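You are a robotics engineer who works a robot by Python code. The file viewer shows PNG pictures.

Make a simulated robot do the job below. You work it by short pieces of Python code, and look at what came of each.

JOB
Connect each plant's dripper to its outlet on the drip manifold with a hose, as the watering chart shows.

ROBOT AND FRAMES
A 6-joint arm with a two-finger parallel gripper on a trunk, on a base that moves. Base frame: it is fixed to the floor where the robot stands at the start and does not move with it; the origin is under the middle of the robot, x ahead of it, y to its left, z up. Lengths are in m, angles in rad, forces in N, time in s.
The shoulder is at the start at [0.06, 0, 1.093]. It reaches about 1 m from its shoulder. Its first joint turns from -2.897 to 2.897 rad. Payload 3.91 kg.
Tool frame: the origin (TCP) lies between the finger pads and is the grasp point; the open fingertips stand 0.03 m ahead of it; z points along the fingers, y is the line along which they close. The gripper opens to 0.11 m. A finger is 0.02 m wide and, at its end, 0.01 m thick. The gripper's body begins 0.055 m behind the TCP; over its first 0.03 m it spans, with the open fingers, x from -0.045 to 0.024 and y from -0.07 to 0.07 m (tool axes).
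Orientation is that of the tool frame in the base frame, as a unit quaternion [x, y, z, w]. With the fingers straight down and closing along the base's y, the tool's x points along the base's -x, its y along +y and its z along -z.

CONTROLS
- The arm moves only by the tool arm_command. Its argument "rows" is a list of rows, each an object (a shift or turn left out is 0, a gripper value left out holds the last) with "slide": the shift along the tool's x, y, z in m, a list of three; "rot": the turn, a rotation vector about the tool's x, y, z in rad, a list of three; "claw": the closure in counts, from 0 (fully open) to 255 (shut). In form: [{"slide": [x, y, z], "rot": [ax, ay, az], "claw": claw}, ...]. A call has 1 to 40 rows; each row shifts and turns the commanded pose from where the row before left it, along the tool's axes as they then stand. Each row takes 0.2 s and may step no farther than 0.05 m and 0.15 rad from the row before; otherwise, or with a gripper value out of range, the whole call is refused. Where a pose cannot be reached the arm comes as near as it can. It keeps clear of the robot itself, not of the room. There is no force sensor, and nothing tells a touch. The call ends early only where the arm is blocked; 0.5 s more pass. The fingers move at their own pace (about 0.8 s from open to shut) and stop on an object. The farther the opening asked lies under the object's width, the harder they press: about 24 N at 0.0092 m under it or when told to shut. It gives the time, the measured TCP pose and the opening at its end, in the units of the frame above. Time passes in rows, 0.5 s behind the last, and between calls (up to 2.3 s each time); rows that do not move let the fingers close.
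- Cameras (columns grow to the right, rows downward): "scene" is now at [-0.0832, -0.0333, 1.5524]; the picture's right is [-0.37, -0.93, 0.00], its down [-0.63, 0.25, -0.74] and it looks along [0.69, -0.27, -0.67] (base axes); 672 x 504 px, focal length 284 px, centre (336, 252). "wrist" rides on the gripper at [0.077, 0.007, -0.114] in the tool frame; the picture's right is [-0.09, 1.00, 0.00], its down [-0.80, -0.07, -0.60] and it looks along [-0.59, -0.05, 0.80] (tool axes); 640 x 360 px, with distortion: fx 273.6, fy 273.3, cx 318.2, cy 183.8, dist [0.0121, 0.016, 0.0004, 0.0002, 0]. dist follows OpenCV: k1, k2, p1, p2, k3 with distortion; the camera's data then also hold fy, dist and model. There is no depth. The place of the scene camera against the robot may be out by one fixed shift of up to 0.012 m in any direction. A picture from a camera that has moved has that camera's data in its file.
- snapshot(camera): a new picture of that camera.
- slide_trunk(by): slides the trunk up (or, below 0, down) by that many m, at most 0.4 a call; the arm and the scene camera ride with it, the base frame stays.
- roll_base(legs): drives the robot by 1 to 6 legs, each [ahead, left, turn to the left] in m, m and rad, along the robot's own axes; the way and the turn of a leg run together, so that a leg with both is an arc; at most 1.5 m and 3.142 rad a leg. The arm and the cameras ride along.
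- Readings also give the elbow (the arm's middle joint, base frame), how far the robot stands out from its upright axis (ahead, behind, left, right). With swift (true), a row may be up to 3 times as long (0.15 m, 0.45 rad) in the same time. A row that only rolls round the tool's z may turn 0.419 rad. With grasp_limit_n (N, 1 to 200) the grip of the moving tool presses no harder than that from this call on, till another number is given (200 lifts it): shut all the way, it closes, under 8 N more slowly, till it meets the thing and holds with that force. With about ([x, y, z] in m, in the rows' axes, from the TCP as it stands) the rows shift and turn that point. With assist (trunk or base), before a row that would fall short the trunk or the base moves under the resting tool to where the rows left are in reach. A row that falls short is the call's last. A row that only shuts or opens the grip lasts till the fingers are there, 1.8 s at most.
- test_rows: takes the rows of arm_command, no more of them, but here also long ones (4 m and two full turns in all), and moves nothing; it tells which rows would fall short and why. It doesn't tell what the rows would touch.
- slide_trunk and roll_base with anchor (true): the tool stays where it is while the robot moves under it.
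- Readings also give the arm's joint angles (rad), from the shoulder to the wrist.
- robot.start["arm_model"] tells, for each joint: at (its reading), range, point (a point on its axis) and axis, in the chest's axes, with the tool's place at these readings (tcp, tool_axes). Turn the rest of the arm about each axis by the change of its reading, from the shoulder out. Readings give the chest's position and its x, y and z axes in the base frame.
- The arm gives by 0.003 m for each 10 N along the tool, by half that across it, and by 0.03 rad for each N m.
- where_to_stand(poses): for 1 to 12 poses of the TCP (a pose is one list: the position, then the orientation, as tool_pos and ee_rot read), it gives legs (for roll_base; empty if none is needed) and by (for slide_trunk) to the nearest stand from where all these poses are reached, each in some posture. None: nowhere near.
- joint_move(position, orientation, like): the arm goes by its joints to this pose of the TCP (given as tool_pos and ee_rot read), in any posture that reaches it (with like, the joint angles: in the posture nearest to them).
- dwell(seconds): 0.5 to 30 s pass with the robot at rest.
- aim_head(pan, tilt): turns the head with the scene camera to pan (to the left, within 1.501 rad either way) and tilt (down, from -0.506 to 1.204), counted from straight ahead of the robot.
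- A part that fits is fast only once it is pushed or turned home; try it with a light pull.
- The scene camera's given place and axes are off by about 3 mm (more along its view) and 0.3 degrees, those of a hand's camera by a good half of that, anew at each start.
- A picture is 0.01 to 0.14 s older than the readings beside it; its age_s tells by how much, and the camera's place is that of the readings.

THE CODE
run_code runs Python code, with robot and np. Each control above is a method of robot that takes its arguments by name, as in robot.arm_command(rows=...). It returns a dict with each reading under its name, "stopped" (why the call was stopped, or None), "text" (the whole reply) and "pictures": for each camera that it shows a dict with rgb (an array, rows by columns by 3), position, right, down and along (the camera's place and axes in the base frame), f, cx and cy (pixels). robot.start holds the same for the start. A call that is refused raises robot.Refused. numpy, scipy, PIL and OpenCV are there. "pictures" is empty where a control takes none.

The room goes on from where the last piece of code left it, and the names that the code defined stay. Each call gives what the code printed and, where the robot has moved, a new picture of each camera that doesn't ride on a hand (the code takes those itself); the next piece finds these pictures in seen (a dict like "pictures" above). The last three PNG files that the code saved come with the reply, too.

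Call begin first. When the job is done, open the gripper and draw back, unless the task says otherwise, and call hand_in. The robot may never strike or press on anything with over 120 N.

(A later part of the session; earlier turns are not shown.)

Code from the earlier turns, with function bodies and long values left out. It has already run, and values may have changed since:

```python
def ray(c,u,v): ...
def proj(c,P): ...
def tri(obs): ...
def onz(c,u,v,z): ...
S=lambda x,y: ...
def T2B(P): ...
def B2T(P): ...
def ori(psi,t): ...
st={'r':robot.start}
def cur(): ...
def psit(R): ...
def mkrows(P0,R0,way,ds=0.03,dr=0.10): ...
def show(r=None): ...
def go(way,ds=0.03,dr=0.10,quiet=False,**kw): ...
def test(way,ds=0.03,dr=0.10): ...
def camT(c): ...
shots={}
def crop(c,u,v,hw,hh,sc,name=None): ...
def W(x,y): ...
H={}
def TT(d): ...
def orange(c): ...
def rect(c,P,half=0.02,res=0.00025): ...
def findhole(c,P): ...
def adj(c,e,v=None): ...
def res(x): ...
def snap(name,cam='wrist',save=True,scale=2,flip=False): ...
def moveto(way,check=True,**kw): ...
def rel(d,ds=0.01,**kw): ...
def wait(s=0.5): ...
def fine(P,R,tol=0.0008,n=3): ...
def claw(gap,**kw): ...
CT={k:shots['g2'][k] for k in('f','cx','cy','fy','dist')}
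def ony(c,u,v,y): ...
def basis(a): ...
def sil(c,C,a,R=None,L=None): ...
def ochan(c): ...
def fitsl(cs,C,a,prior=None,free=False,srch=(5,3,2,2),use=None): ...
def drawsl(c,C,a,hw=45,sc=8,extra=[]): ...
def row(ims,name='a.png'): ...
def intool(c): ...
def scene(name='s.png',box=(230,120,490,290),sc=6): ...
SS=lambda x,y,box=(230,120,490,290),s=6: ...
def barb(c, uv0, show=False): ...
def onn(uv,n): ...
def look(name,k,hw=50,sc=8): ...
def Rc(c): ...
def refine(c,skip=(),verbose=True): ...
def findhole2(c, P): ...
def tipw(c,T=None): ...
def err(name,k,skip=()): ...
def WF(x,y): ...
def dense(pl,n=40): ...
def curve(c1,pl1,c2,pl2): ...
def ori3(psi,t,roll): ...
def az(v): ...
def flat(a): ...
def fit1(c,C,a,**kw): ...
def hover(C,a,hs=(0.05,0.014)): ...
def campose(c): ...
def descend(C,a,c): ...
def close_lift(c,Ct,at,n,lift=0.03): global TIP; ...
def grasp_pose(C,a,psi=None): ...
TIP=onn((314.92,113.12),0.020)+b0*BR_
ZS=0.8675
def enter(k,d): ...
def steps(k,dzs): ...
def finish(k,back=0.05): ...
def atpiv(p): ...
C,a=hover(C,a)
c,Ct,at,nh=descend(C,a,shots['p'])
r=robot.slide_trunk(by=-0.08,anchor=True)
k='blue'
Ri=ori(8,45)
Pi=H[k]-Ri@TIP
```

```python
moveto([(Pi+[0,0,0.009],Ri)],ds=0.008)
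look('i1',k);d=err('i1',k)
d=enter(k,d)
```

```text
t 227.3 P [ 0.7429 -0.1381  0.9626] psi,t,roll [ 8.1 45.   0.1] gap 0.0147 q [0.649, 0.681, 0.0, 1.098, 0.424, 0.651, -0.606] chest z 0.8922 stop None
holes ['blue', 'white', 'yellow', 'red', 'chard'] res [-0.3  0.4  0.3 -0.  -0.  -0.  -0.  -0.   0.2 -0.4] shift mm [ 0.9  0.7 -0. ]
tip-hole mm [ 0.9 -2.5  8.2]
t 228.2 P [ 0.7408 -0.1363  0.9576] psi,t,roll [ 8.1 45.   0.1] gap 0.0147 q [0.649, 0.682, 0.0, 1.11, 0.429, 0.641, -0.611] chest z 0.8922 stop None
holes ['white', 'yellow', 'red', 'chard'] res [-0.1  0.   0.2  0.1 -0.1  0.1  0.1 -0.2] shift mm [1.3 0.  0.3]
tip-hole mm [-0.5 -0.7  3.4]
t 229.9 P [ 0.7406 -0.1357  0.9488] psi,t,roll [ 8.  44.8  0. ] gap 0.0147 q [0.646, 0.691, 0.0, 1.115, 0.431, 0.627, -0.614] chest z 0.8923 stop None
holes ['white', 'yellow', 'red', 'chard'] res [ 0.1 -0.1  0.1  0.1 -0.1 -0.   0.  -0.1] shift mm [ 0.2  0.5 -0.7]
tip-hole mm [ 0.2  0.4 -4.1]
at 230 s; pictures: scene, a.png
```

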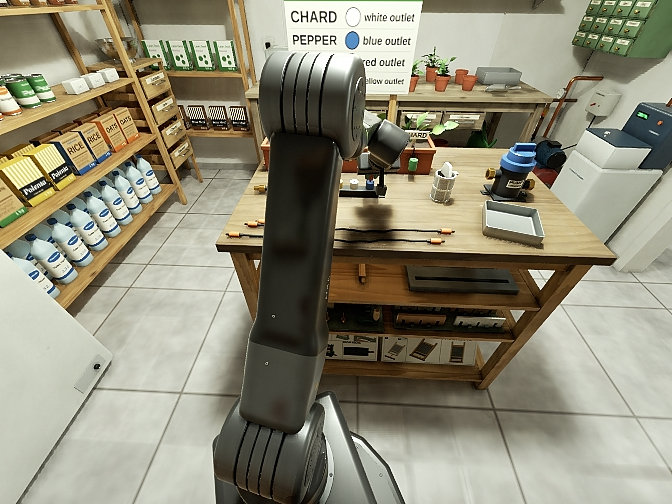

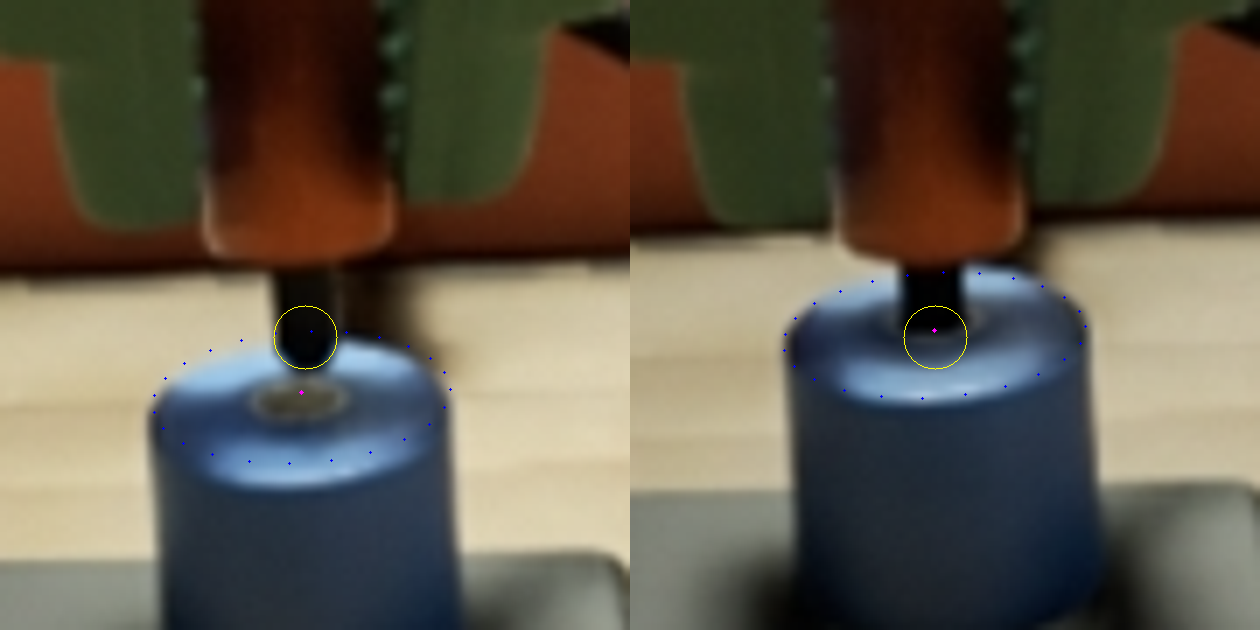

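```python
steps(k,[-0.007,-0.005,-0.003])
```

```text
t 230.9 P [ 0.741  -0.1344  0.947 ] psi,t,roll [ 8.2 45.3  0. ] gap 0.0147 q [0.646, 0.695, 0.0, 1.122, 0.442, 0.613, -0.627] chest z 0.893 stop None
holes ['white', 'yellow', 'red', 'chard'] res [ 0.1  0.1 -0.  -0.  -0.1 -0.1  0.   0. ] shift mm [ 0.6 -0.1 -0.1]
tip-hole mm [ 0.   0.4 -7.4]
t 231.8 P [ 0.7407 -0.1348  0.9426] psi,t,roll [ 8.1 45.3 -0.1] gap 0.0147 q [0.648, 0.698, 0.0, 1.127, 0.449, 0.606, -0.635] chest z 0.8929 stop None
holes ['white', 'yellow', 'red'] res [ 0.3  0.1 -0.5  0.1  0.1 -0.1] shift mm [0.5 0.1 0.8]
tip-hole mm [ -0.1   0.5 -11.3]
t 232.5 P [ 0.741  -0.1349  0.9413] psi,t,roll [ 8.  45.7 -0.1] gap 0.0147 q [0.648, 0.7, 0.0, 1.131, 0.457, 0.595, -0.644] chest z 0.8931 stop None
holes ['white', 'yellow', 'red'] res [ 0.4 -0.1 -0.2  0.1 -0.1  0. ] shift mm [ 0.4  0.6 -0.2]
tip-hole mm [ -0.3   0.3 -12.2]
at 233 s; pictures: scene, a.png
```

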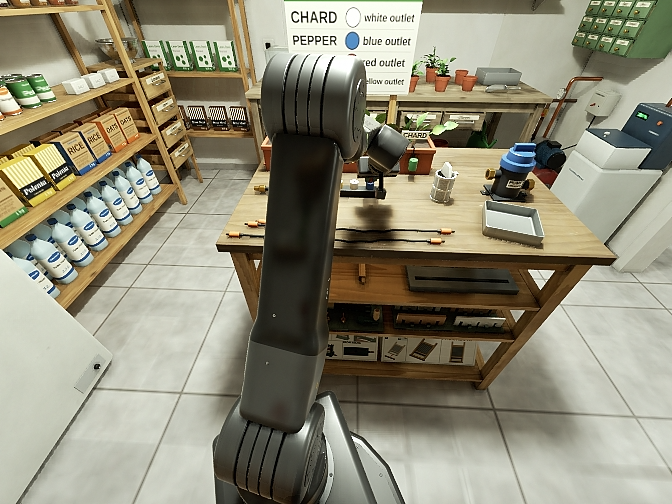

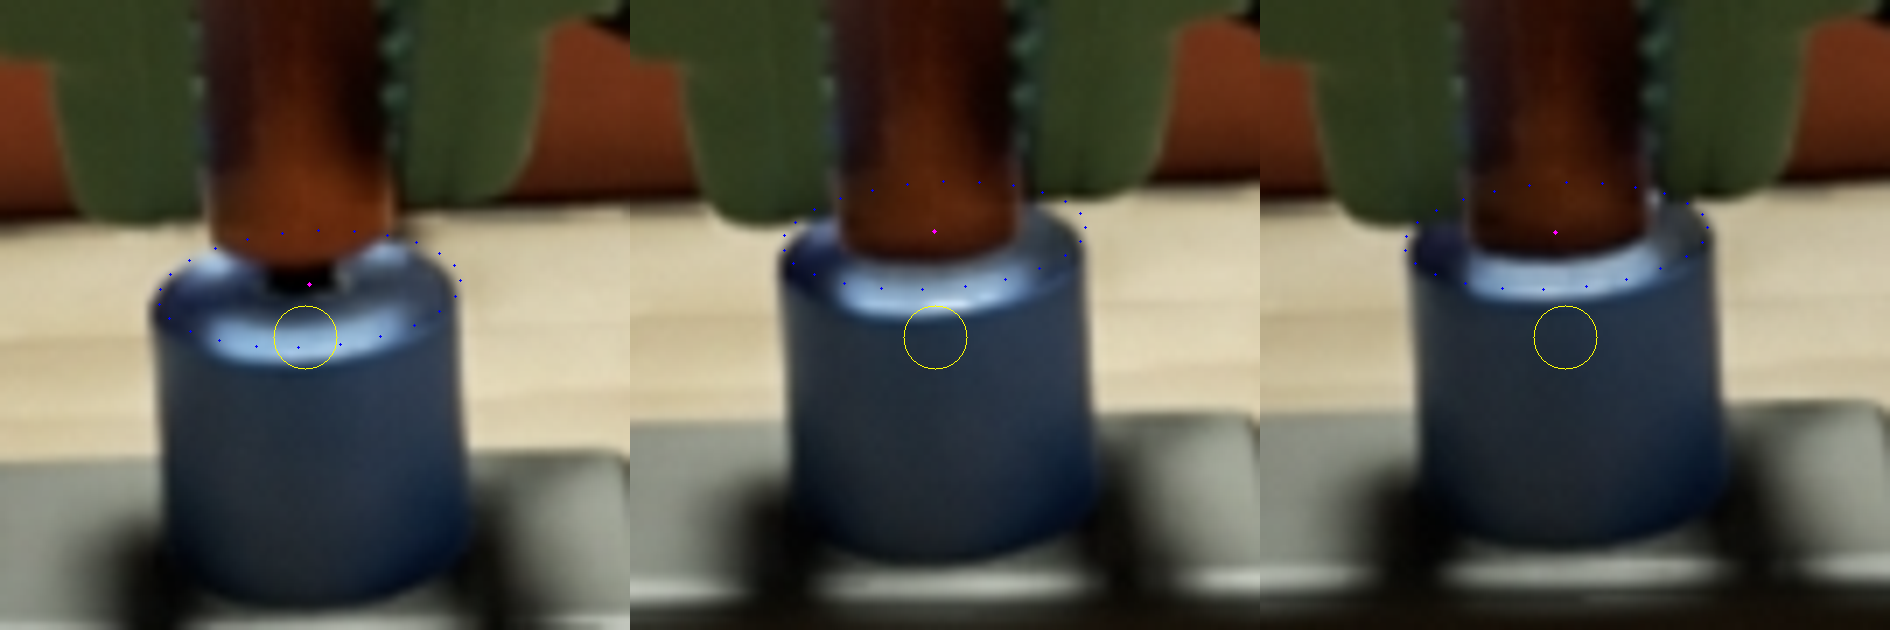

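```python
finish(k)
moveto([((0.62,-0.10,1.0),ori(0,35))],ds=0.02);claw(0.11);snap('w',flip=True)
moveto([((0.55,0.12,1.08),ori(-60,-20)),((0.57,0.15,0.99),ori(-90,-45))]);snap('n3');scene(box=(230,100,490,270));
```

```text
t 233.5 P [ 0.74   -0.1348  0.9421] psi,t,roll [ 8.1 44.1  0.2] gap 0.0147 q [0.646, 0.7, 0.0, 1.117, 0.428, 0.628, -0.613] chest z 0.8929 stop None
holes ['white', 'yellow', 'red'] res [ 0.1 -0.  -0.3 -0.   0.1 -0. ] shift mm [-0.  -0.1 -0.2]
tip-hole mm [ -0.6   0.  -11.9]
t 234.6 P [ 0.7406 -0.1351  0.9418] psi,t,roll [ 7.8 45.5 -0.3] gap 0.0147 q [0.646, 0.698, 0.0, 1.133, 0.45, 0.595, -0.639] chest z 0.8918 stop None
holes ['white', 'yellow', 'red'] res [ 0.6 -0.1 -0.2  0.2 -0.1  0.1] shift mm [1.3 1.7 0.9]
tip-hole mm [  0.    0.4 -12.5]
t 235.2 P [ 0.7411 -0.1351  0.9421] psi,t,roll [ 8.  44.7 -0.2] gap 0.0147 q [0.644, 0.698, 0.0, 1.126, 0.433, 0.611, -0.62] chest z 0.8917 stop None
t 236.1 P [ 0.7411 -0.1331  0.9428] psi,t,roll [ 7.8 44.7 -0.2] gap 0.0337 q [0.642, 0.698, 0.0, 1.126, 0.431, 0.611, -0.616] chest z 0.8919 stop None
t 237.6 P [ 0.6937 -0.1424  0.962 ] psi,t,roll [ 7.8 44.7 -0.2] gap 0.0337 q [0.681, 0.588, 0.0, 1.237, 0.471, 0.625, -0.677] chest z 0.8919 stop None
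t 239.1 P [ 0.6187 -0.0969  0.9998] psi,t,roll [-0.  35.  -0.2] gap 0.0337 q [0.555, 0.398, 0.0, 1.412, 0.101, 0.724, -0.18] chest z 0.8919 stop None
t 240.1 P [ 0.6185 -0.0973  0.9994] psi,t,roll [-0.1 34.9 -0.2] gap 0.1095 q [0.555, 0.398, 0.0, 1.408, 0.105, 0.73, -0.183] chest z 0.8919 stop None
t 244.7 P [0.5695 0.1476 0.9923] psi,t,roll [-90.  -45.5  -0.3] gap 0.1095 q [0.386, 0.525, 0.0, 1.206, 0.801, 1.429, 1.491] chest z 0.8915 stop None
at 245 s; pictures: scene, w.png, n3.png, s.png
```

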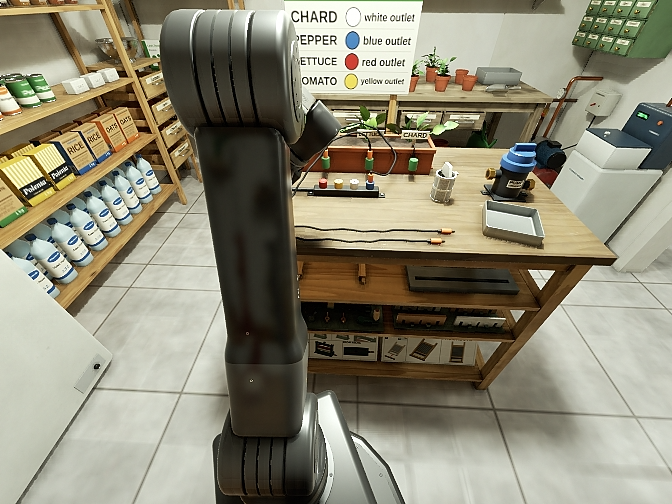

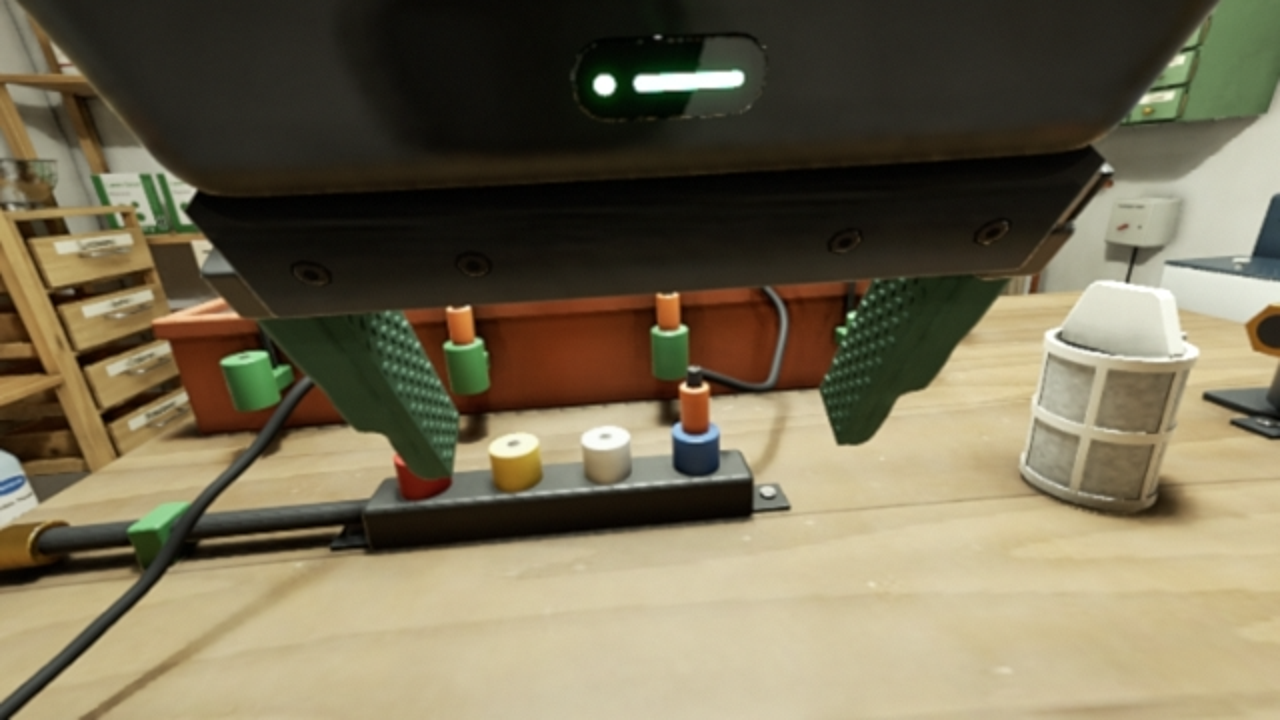

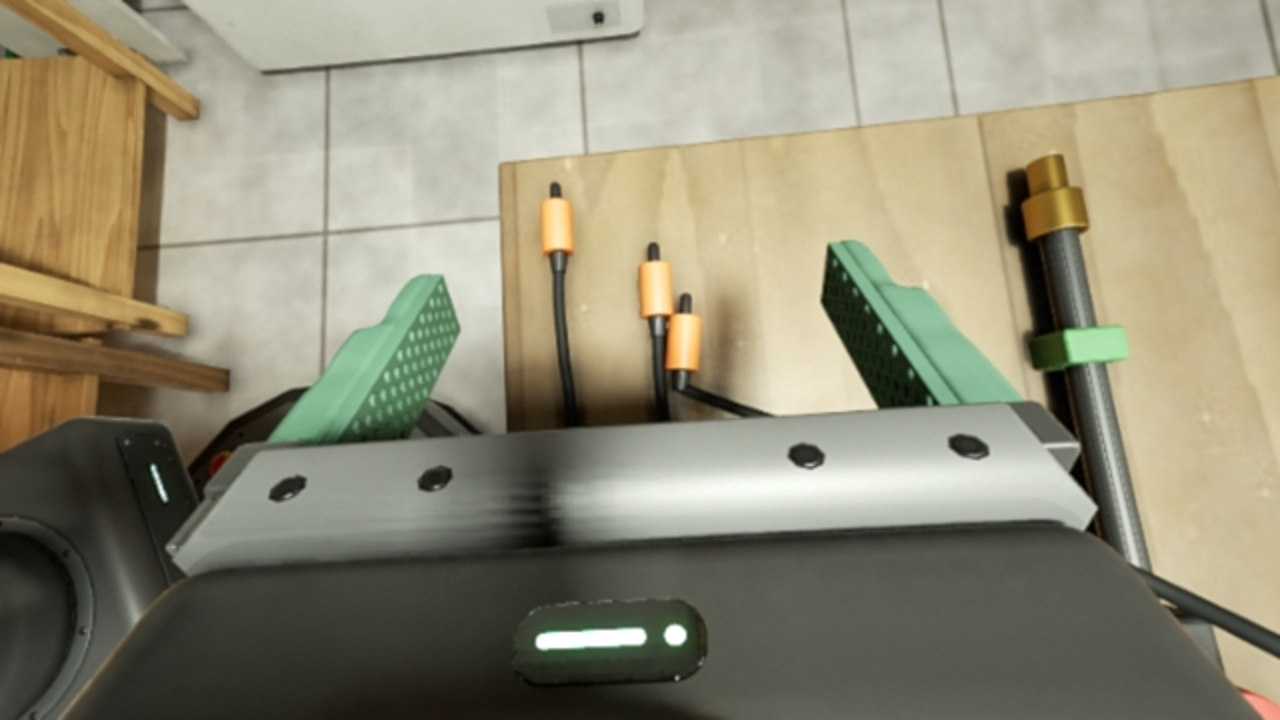

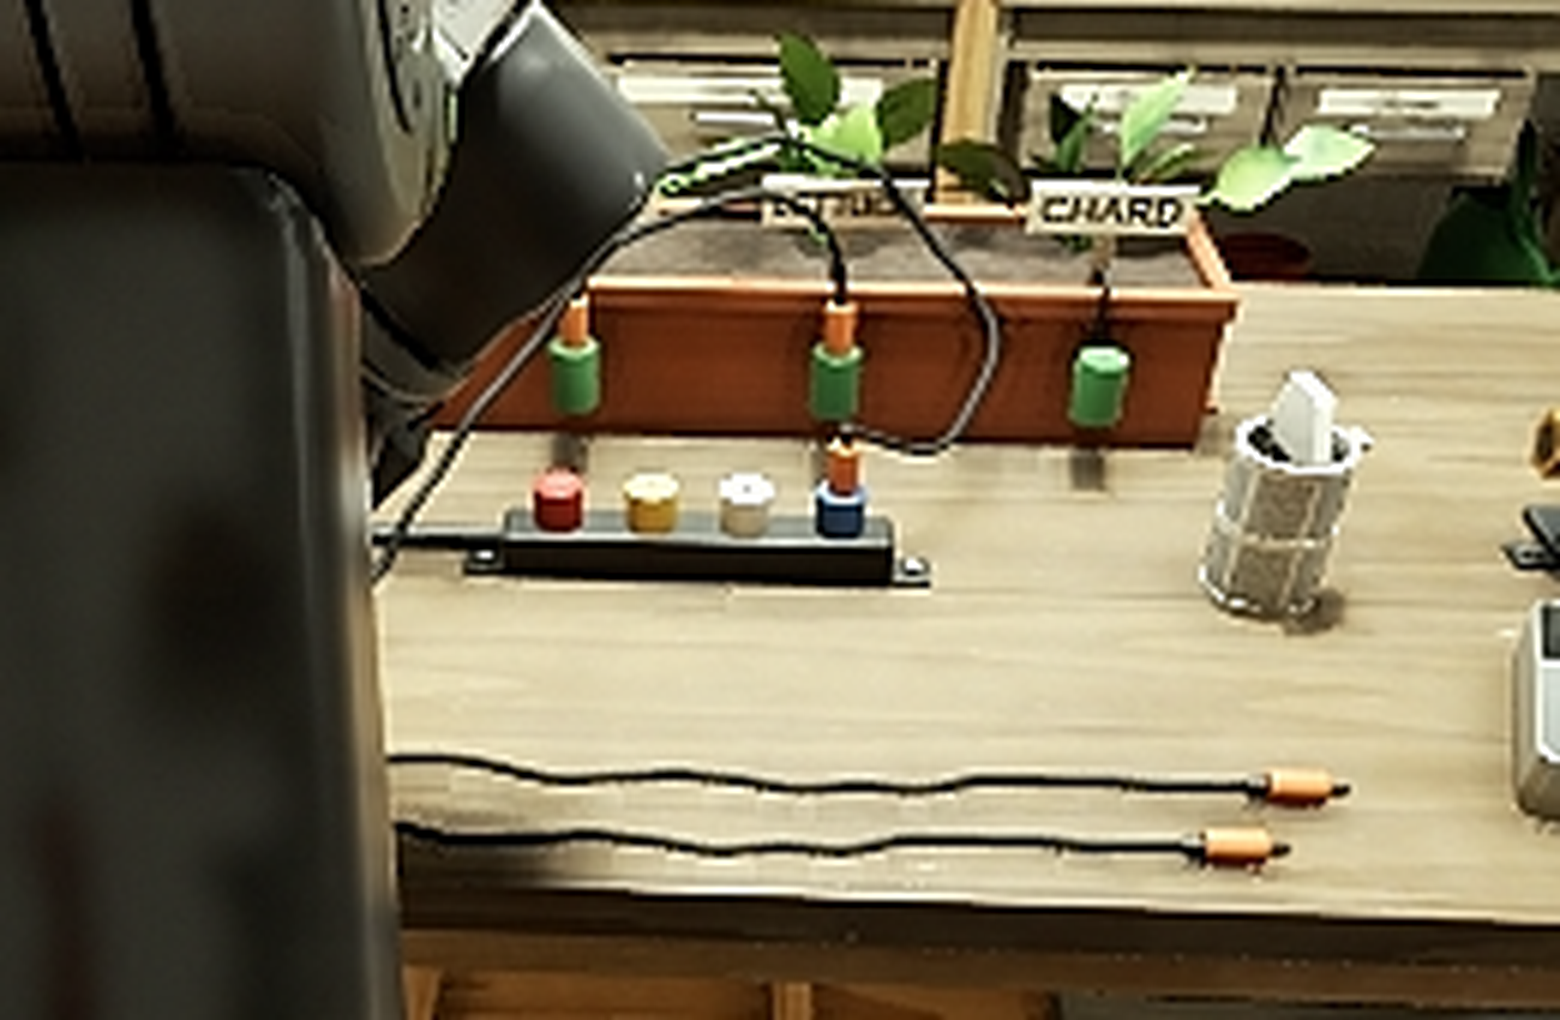

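```python
moveto([((0.55,0.12,1.08),ori(-60,-20)),((0.54,-0.08,1.08),ori(10,0)),((0.575,-0.29,1.0),ori(90,-40))]);claw(0.03)
C,a=hover(np.array([0.5765,-0.338,ZS]),np.array([0,-1.,0]));snap('w');
```

```text
t 252.3 P [ 0.5761 -0.2881  1.0012] psi,t,roll [ 90.1 -40.3  -0.2] gap 0.1095 q [0.675, 0.611, 0.0, 1.269, -0.749, 1.175, -1.546] chest z 0.8909 stop None
t 253.7 P [ 0.5763 -0.2882  1.0009] psi,t,roll [ 90.2 -40.3  -0.4] gap 0.0303 q [0.675, 0.609, 0.0, 1.271, -0.747, 1.171, -1.546] chest z 0.8909 stop None
t 255.1 P [ 0.5766 -0.3204  0.9379] psi,t,roll [ 89.9 -44.9  -0.1] gap 0.0303 q [0.724, 0.696, 0.0, 1.372, -0.909, 1.023, -1.384] chest z 0.8909 stop None
sleeve [ 0.5734 -0.3364  0.8676] az -89.7 tilt 0.01 0.31
t 256.0 P [ 0.5723 -0.3175  0.9019] psi,t,roll [ 90.4 -44.7   0.4] gap 0.0303 q [0.728, 0.73, 0.0, 1.431, -0.958, 0.965, -1.309] chest z 0.8909 stop None
sleeve [ 0.573  -0.3358  0.8673] az -90.7 tilt 0.08 0.55
at 256 s; pictures: scene, a.png, w.png
```

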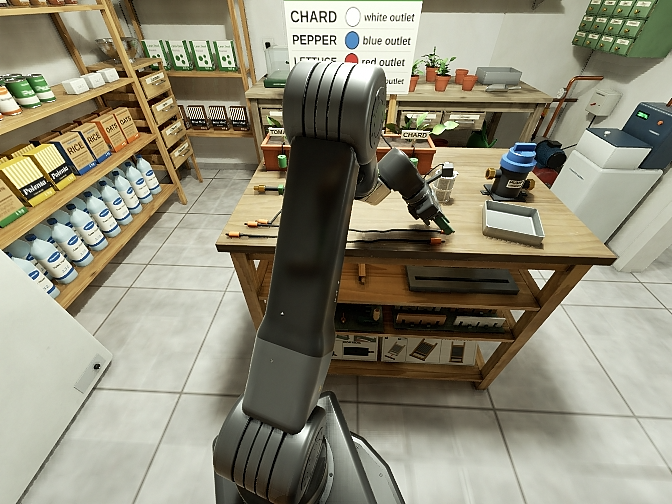

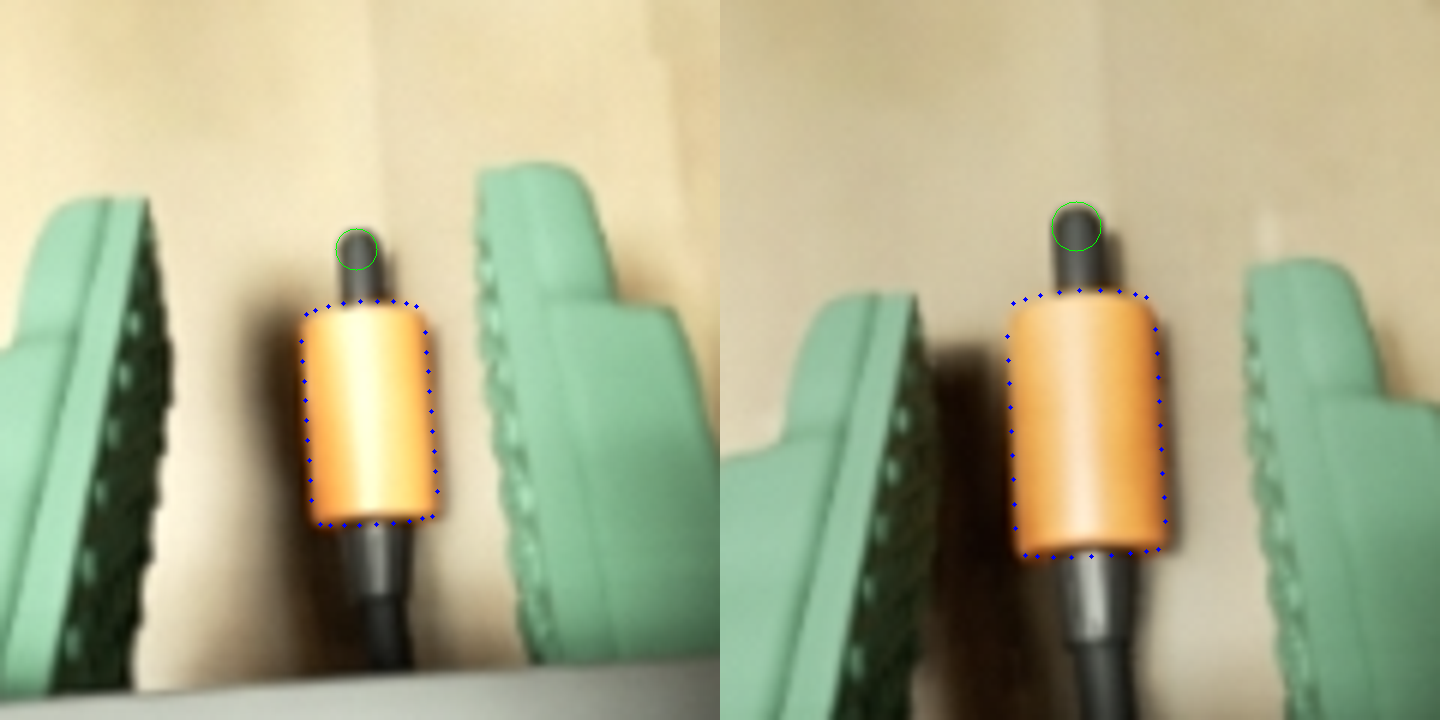

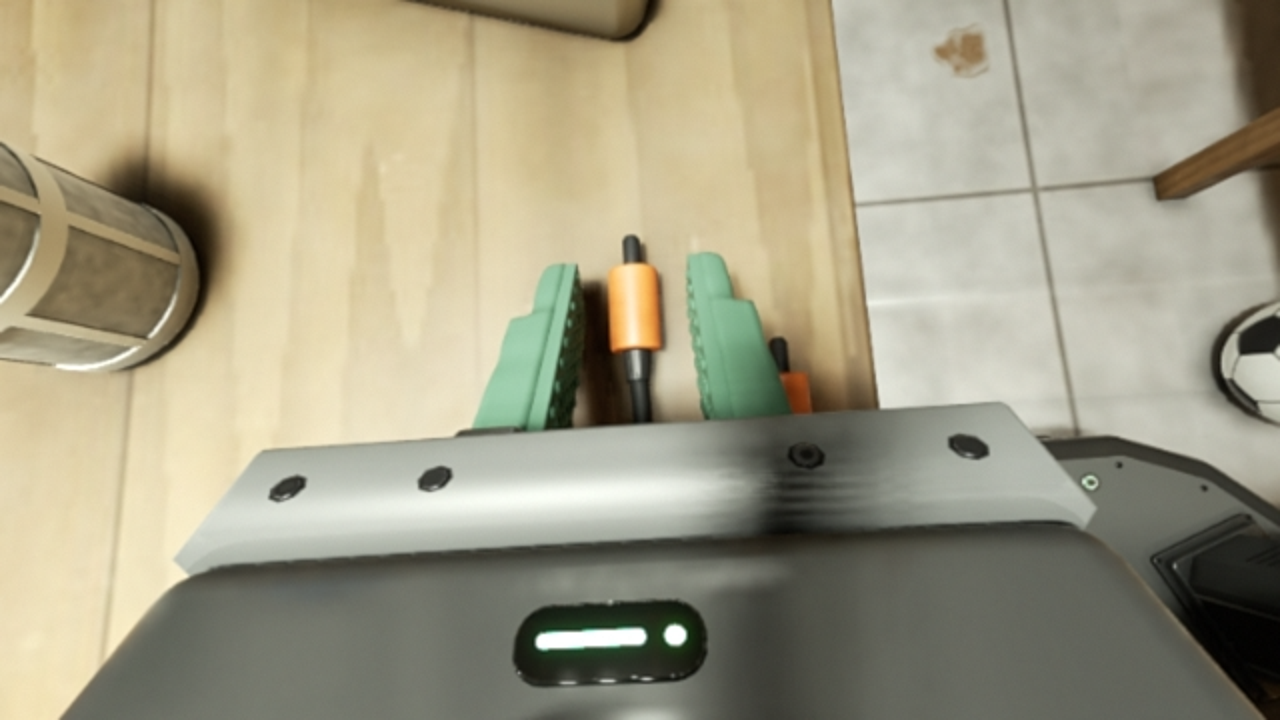

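```python
c,Ct,at,nh=descend(C,a,shots['p'])
close_lift(c,Ct,at,0.020)
moveto([((0.577,-0.35,0.945),ori(90,-45)),((0.585,-0.40,0.96),ori(90,-45))],ds=0.012)
scene(box=(200,100,460,270));
```

```text
t 256.8 P [ 0.5739 -0.3187  0.8876] psi,t,roll [ 90.5 -44.7   0.4] gap 0.0302 q [0.73, 0.752, 0.0, 1.436, -0.974, 0.949, -1.283] chest z 0.891 stop None
b,n,y 0.018784057829972396 0.0249896819177338 0.0020513756317019935 tilt -0.03711271011548489 0.00866263790330664 n by height 0.02116714848439727
t 257.8 P [ 0.5751 -0.3181  0.8876] psi,t,roll [ 90.4 -44.8   0.3] gap 0.0148 q [0.728, 0.752, 0.0, 1.436, -0.977, 0.948, -1.279] chest z 0.891 stop None
t 258.9 P [ 0.5744 -0.317   0.9172] psi,t,roll [ 90.5 -44.7   0.3] gap 0.0148 q [0.724, 0.716, 0.0, 1.405, -0.934, 0.991, -1.347] chest z 0.8909 stop None
barb px [318.0335 115.2141   5.6293   0.4666] b 0.03851881739389382 y 0.0027139214094948185
barb px [315.8509 113.5626   5.8854   0.3044] b 0.039677146063711886 y 0.0014625924062623297
barb px [315.3241 112.2283   4.8073   0.0489] b 0.040550187336162585 y 0.001195703219252305
t 261.1 P [ 0.5854 -0.3981  0.9594] psi,t,roll [ 89.9 -45.    0. ] gap 0.0147 q [0.841, 0.761, 0.0, 1.182, -0.864, 1.021, -1.576] chest z 0.8909 stop None
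at 261 s; pictures: scene, a.png, s.png
```

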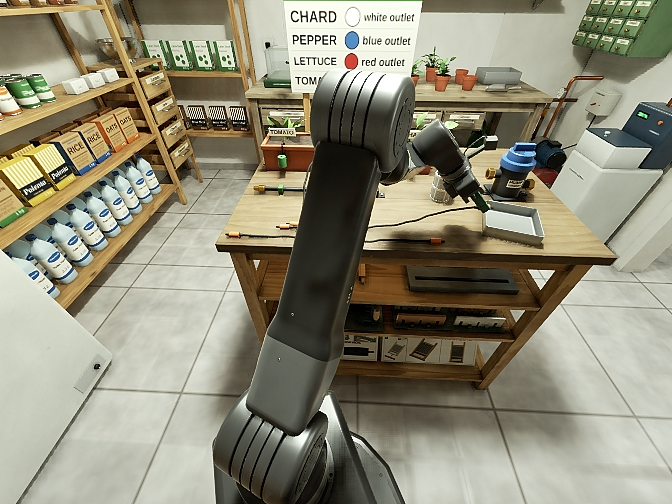

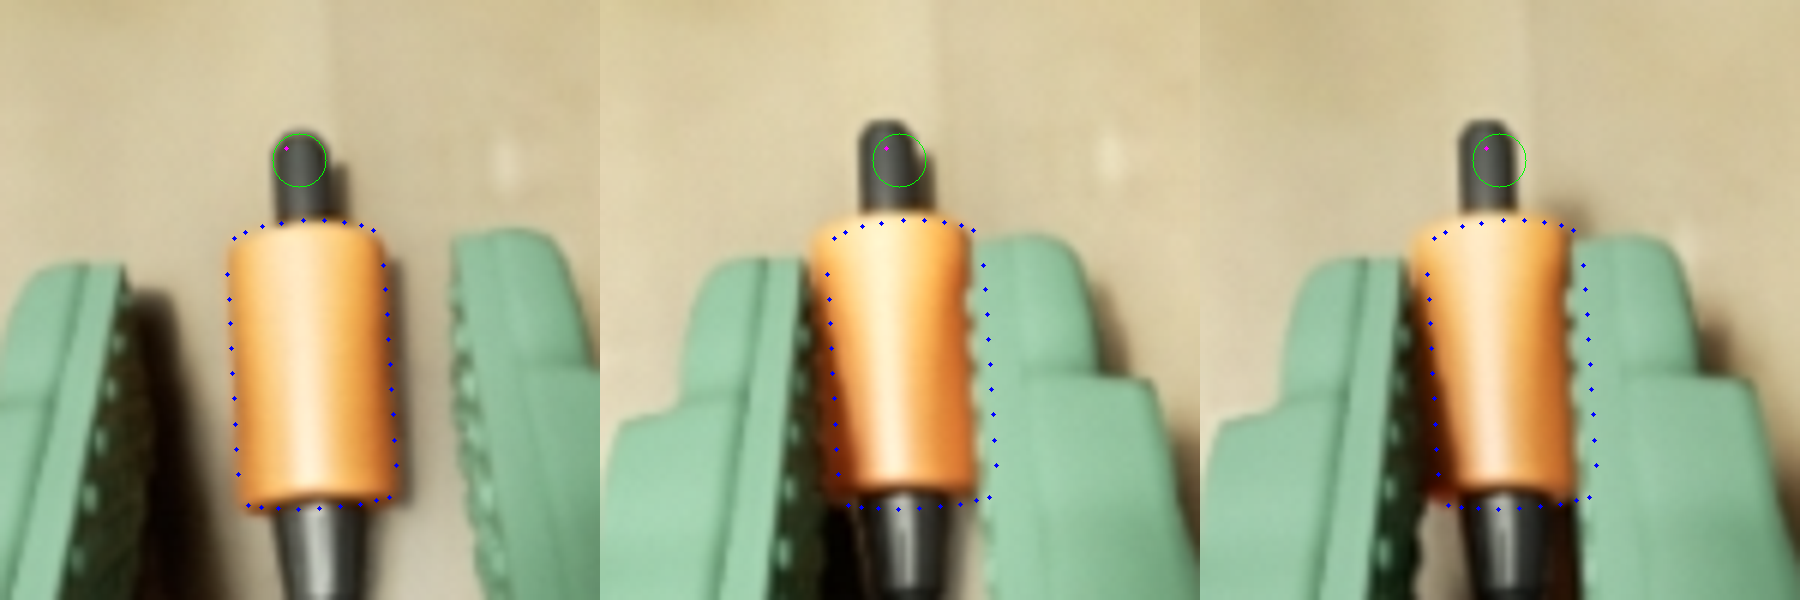

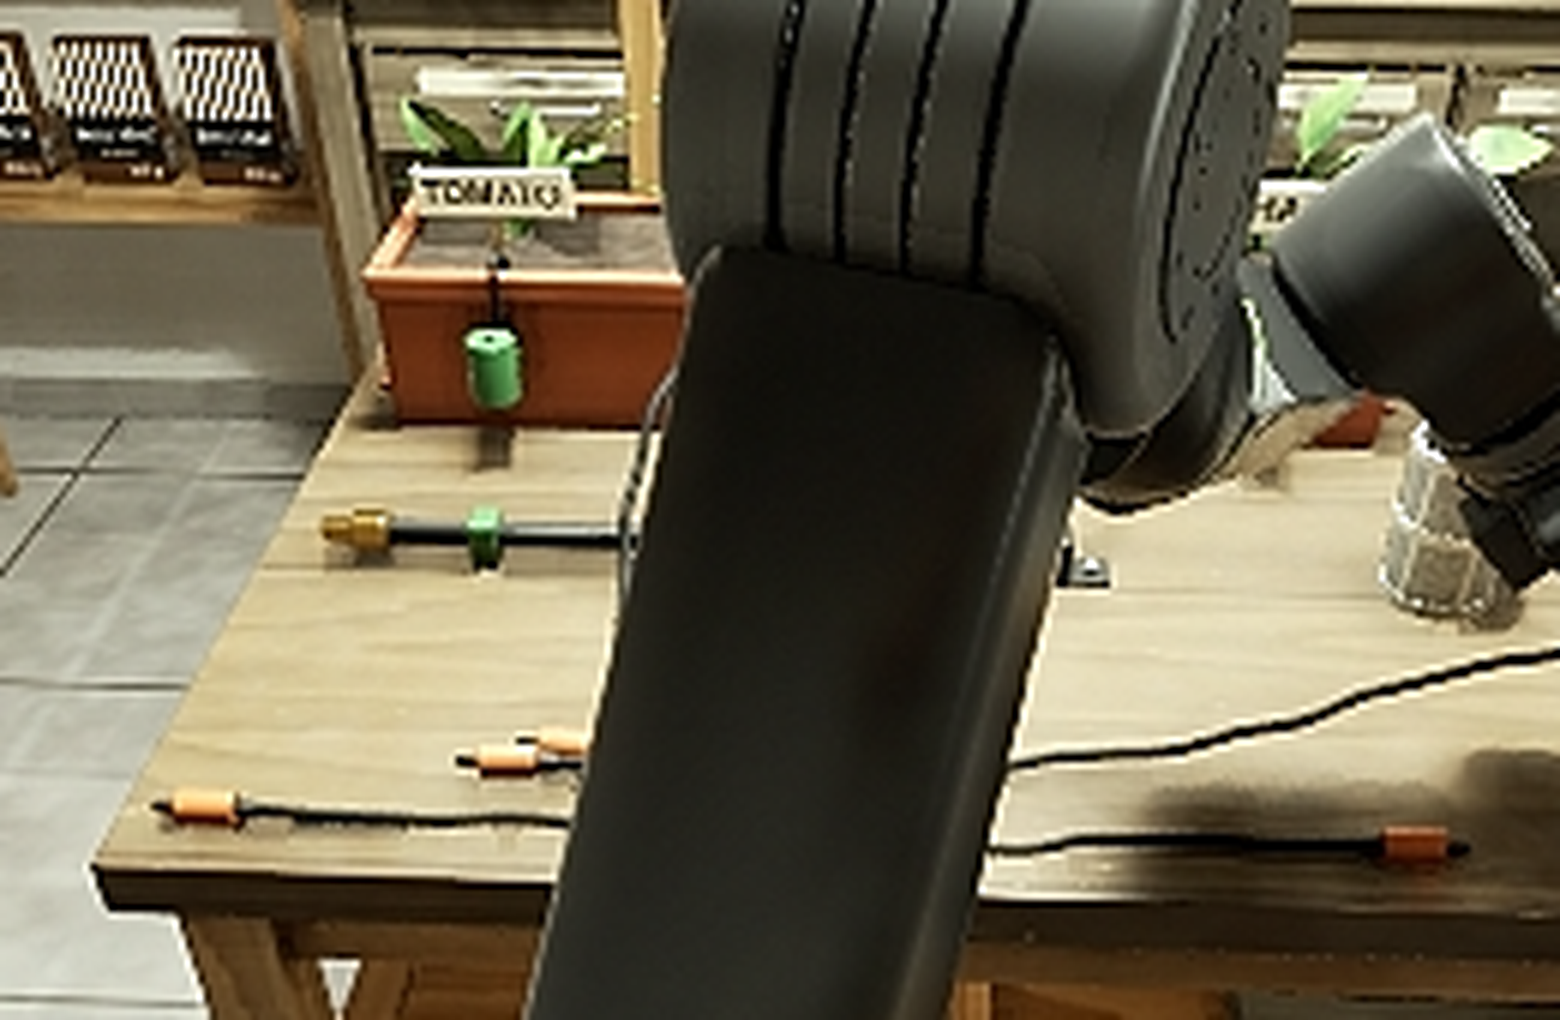

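```python
moveto([((0.60,-0.375,0.93),ori(90,-45)),((0.61,-0.362,0.8895),ori(90,-45))],ds=0.01)
claw(0.032);wait(0.5)
rel([0,0.01,0.07],ds=0.015);snap('q0',save=False)
moveto([((0.55,-0.2,1.06),ori(40,-20)),((0.56,0.04,1.06),ori(0,-25))]);claw(0.11);snap('q1',flip=True)
moveto([((0.58,0.06,1.04),ori(-90,-35))]);snap('q2');scene(box=(200,100,460,270));
```

```text
t 263.6 P [ 0.6063 -0.3618  0.8899] psi,t,roll [ 90.  -45.1   0. ] gap 0.0147 q [0.778, 0.845, 0.0, 1.255, -0.939, 0.969, -1.389] chest z 0.8909 stop None
t 264.4 P [ 0.6064 -0.3613  0.8898] psi,t,roll [ 90.  -45.    0.1] gap 0.0316 q [0.778, 0.845, 0.0, 1.253, -0.939, 0.97, -1.389] chest z 0.8909 stop None
t 266.9 P [ 0.6077 -0.3538  0.9577] psi,t,roll [ 90.  -45.    0.1] gap 0.0316 q [0.757, 0.766, 0.0, 1.176, -0.862, 1.082, -1.518] chest z 0.8909 stop None
Traceback (most recent call last):
  File "code51", line 5, in <module>
    moveto([((0.55,-0.2,1.06),ori(40,-20)),((0.56,0.04,1.06),ori(0,-25))]);claw(0.11);snap('q1',flip=True)
    ~~~~~~^^^^^^^^^^^^^^^^^^^^^^^^^^^^^^^^^^^^^^^^^^^^^^^^^^^^^^^^^^^^^^^^
  File "code13", line 14, in moveto
    if 'every row' not in tx: raise RuntimeError(tx)
                              ^^^^^^^^^^^^^^^^^^^^^^
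RuntimeError: would fall short: row 5 (row 5: joint 5 at its end (1 is at the shoulder); short by 0.097 m and 0.279 rad; the last pose is in reach with the trunk moved by 0.05 m; with assist the robot looks for a place from which the rows are in reach)
at 267 s; pictures: scene
```

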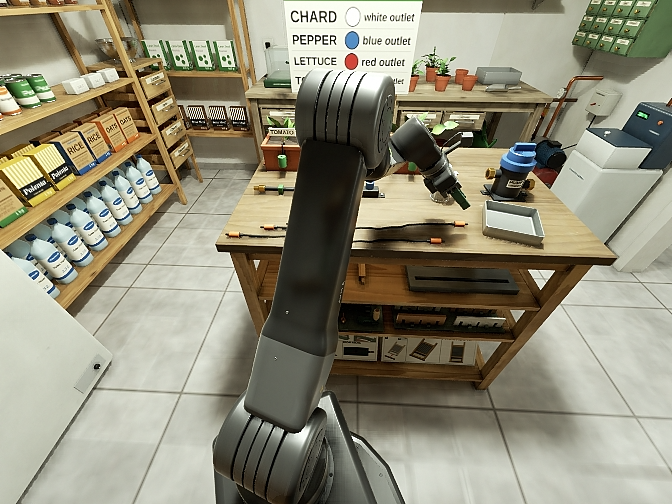

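```python
moveto([((0.55,-0.2,1.06),ori(40,-10)),((0.56,0.08,1.04),ori(0,0))]);claw(0.11);snap('q1',flip=True)
moveto([((0.59,0.06,1.04),ori(-90,-35))]);snap('q2');scene(box=(200,100,460,270));
```

```text
t 271.7 P [0.5611 0.0796 1.0409] psi,t,roll [ 0.3  0.4 -0.3] gap 0.0316 q [0.192, 0.454, 0.0, 1.129, -0.007, 1.553, 0.234] chest z 0.8923 stop None
t 272.9 P [0.5614 0.0796 1.0414] psi,t,roll [-0.2  0.2 -0.4] gap 0.1099 q [0.192, 0.456, 0.0, 1.126, -0.005, 1.559, 0.241] chest z 0.8923 stop None
t 276.7 P [0.5898 0.0615 1.0386] psi,t,roll [-89.7 -35.2  -0. ] gap 0.1099 q [0.482, 0.534, 0.0, 1.019, 0.614, 1.618, 1.532] chest z 0.8923 stop None
at 277 s; pictures: scene, q1.png, q2.png, s.png
```

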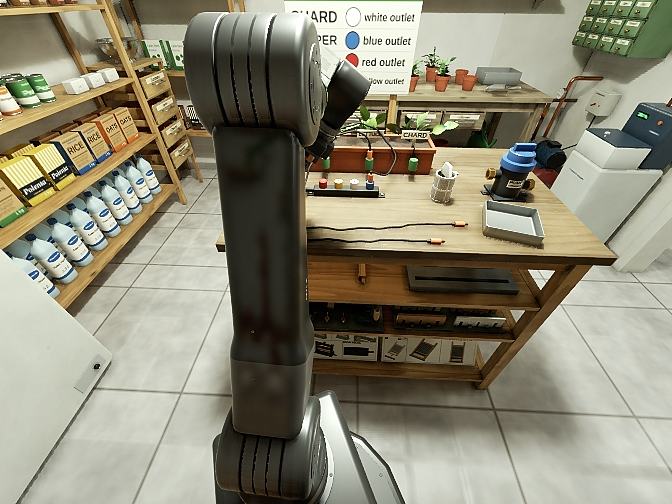

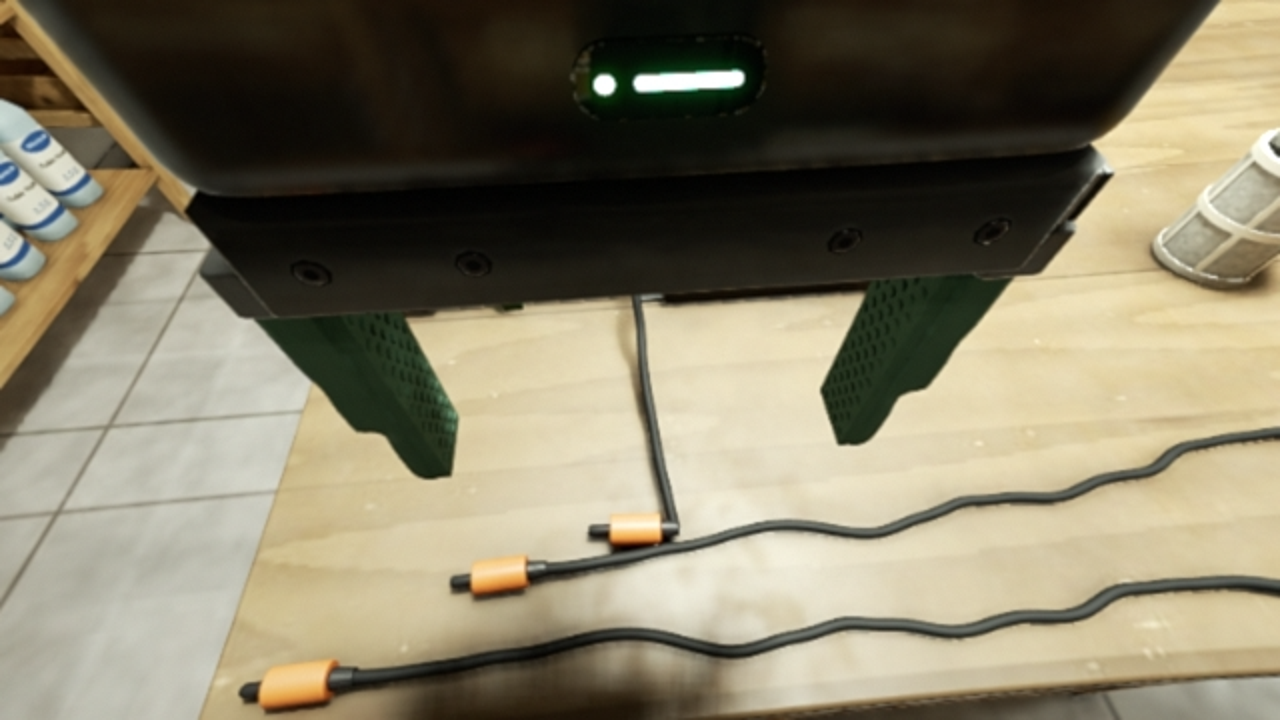

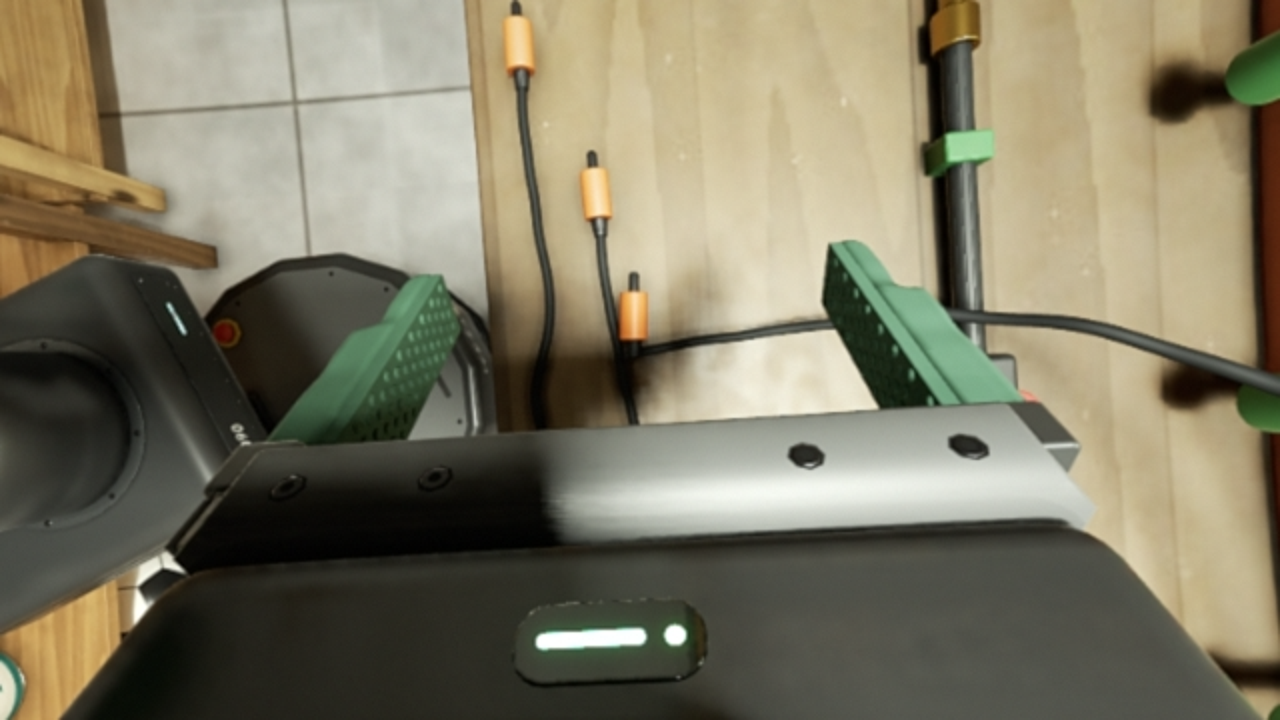

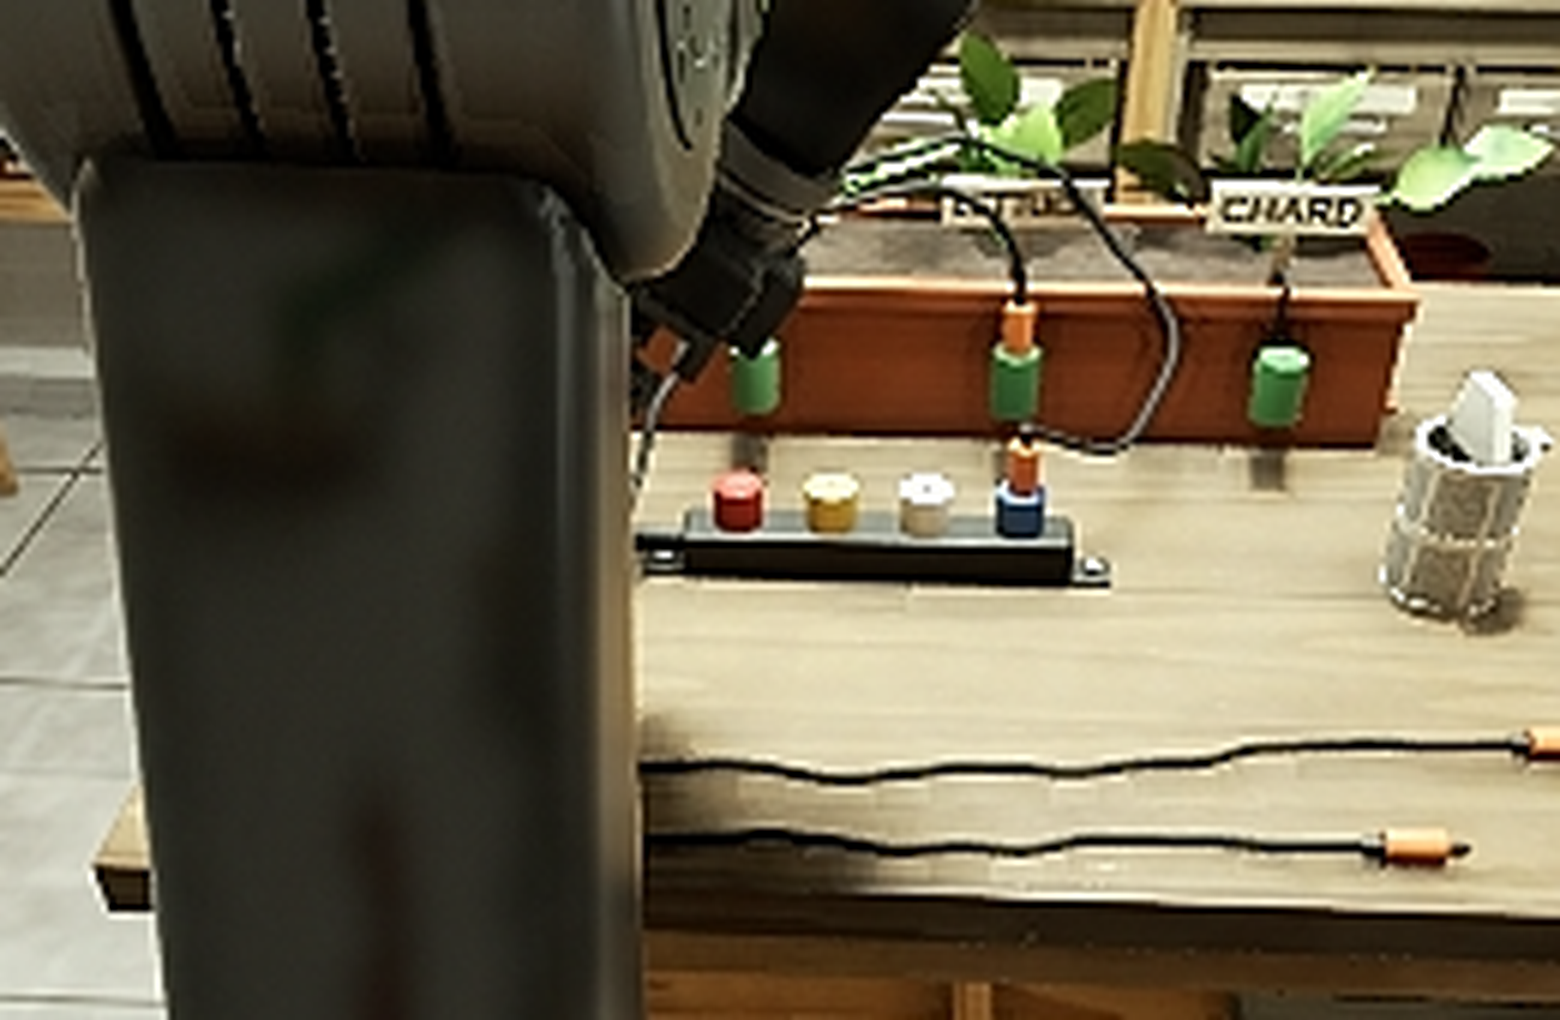

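```python
pq2=[W(*q) for q in [(645,348),(680,342),(720,337),(760,332),(800,326)]]
pq1=[WF(*q) for q in [(671,520),(663,480),(654,430),(646,385),(641,340),(638,300)]]
cu=curve(shots['q2'],pq2,shots['q1'],pq1)
piv0=onz(shots['q2'],*W(634,352),ZS);print(piv0)
G=cu[3];psi=az(cu[4]-cu[2]);print(G,psi)
Rh=ori(psi,5);Ph=G-Rh[:,2]*0.02
moveto([((0.60,0.07,1.04),ori(psi,5))]);claw(0.026)
moveto([(Ph-Rh[:,2]*0.03,Rh)],ds=0.02);c=snap('m1');print(proj(c,G)*2,proj(CT,[0,0,0.05])*2)
```

```text
[0.5868 0.0648 0.8758] 0.1
[0.6062 0.0667 0.8804] 0.1
[0.6278 0.0681 0.8814] 0.1
[0.6493 0.0693 0.881 ] 0.0
[0.6684 0.0708 0.8897] 0.1
[0.5802 0.0631 0.8675]
[0.6493 0.0693 0.881 ] 3.8089647364846893
t 280.8 P [0.5987 0.0705 1.0396] psi,t,roll [3.4 5.2 0. ] gap 0.1099 q [0.223, 0.501, 0.0, 1.072, -0.014, 1.477, 0.145] chest z 0.8923 stop None
t 281.7 P [0.5988 0.0703 1.0398] psi,t,roll [3.5 5.1 0. ] gap 0.0258 q [0.223, 0.503, 0.0, 1.066, -0.012, 1.484, 0.145] chest z 0.8923 stop None
t 283.3 P [0.6419 0.0695 0.9302] psi,t,roll [4.1 5.4 0. ] gap 0.0258 q [0.241, 0.663, 0.0, 1.127, -0.01, 1.257, 0.12] chest z 0.8924 stop None
[627.4218 263.5065] [631.222  258.6547]
at 283 s; pictures: scene, m1.png
```

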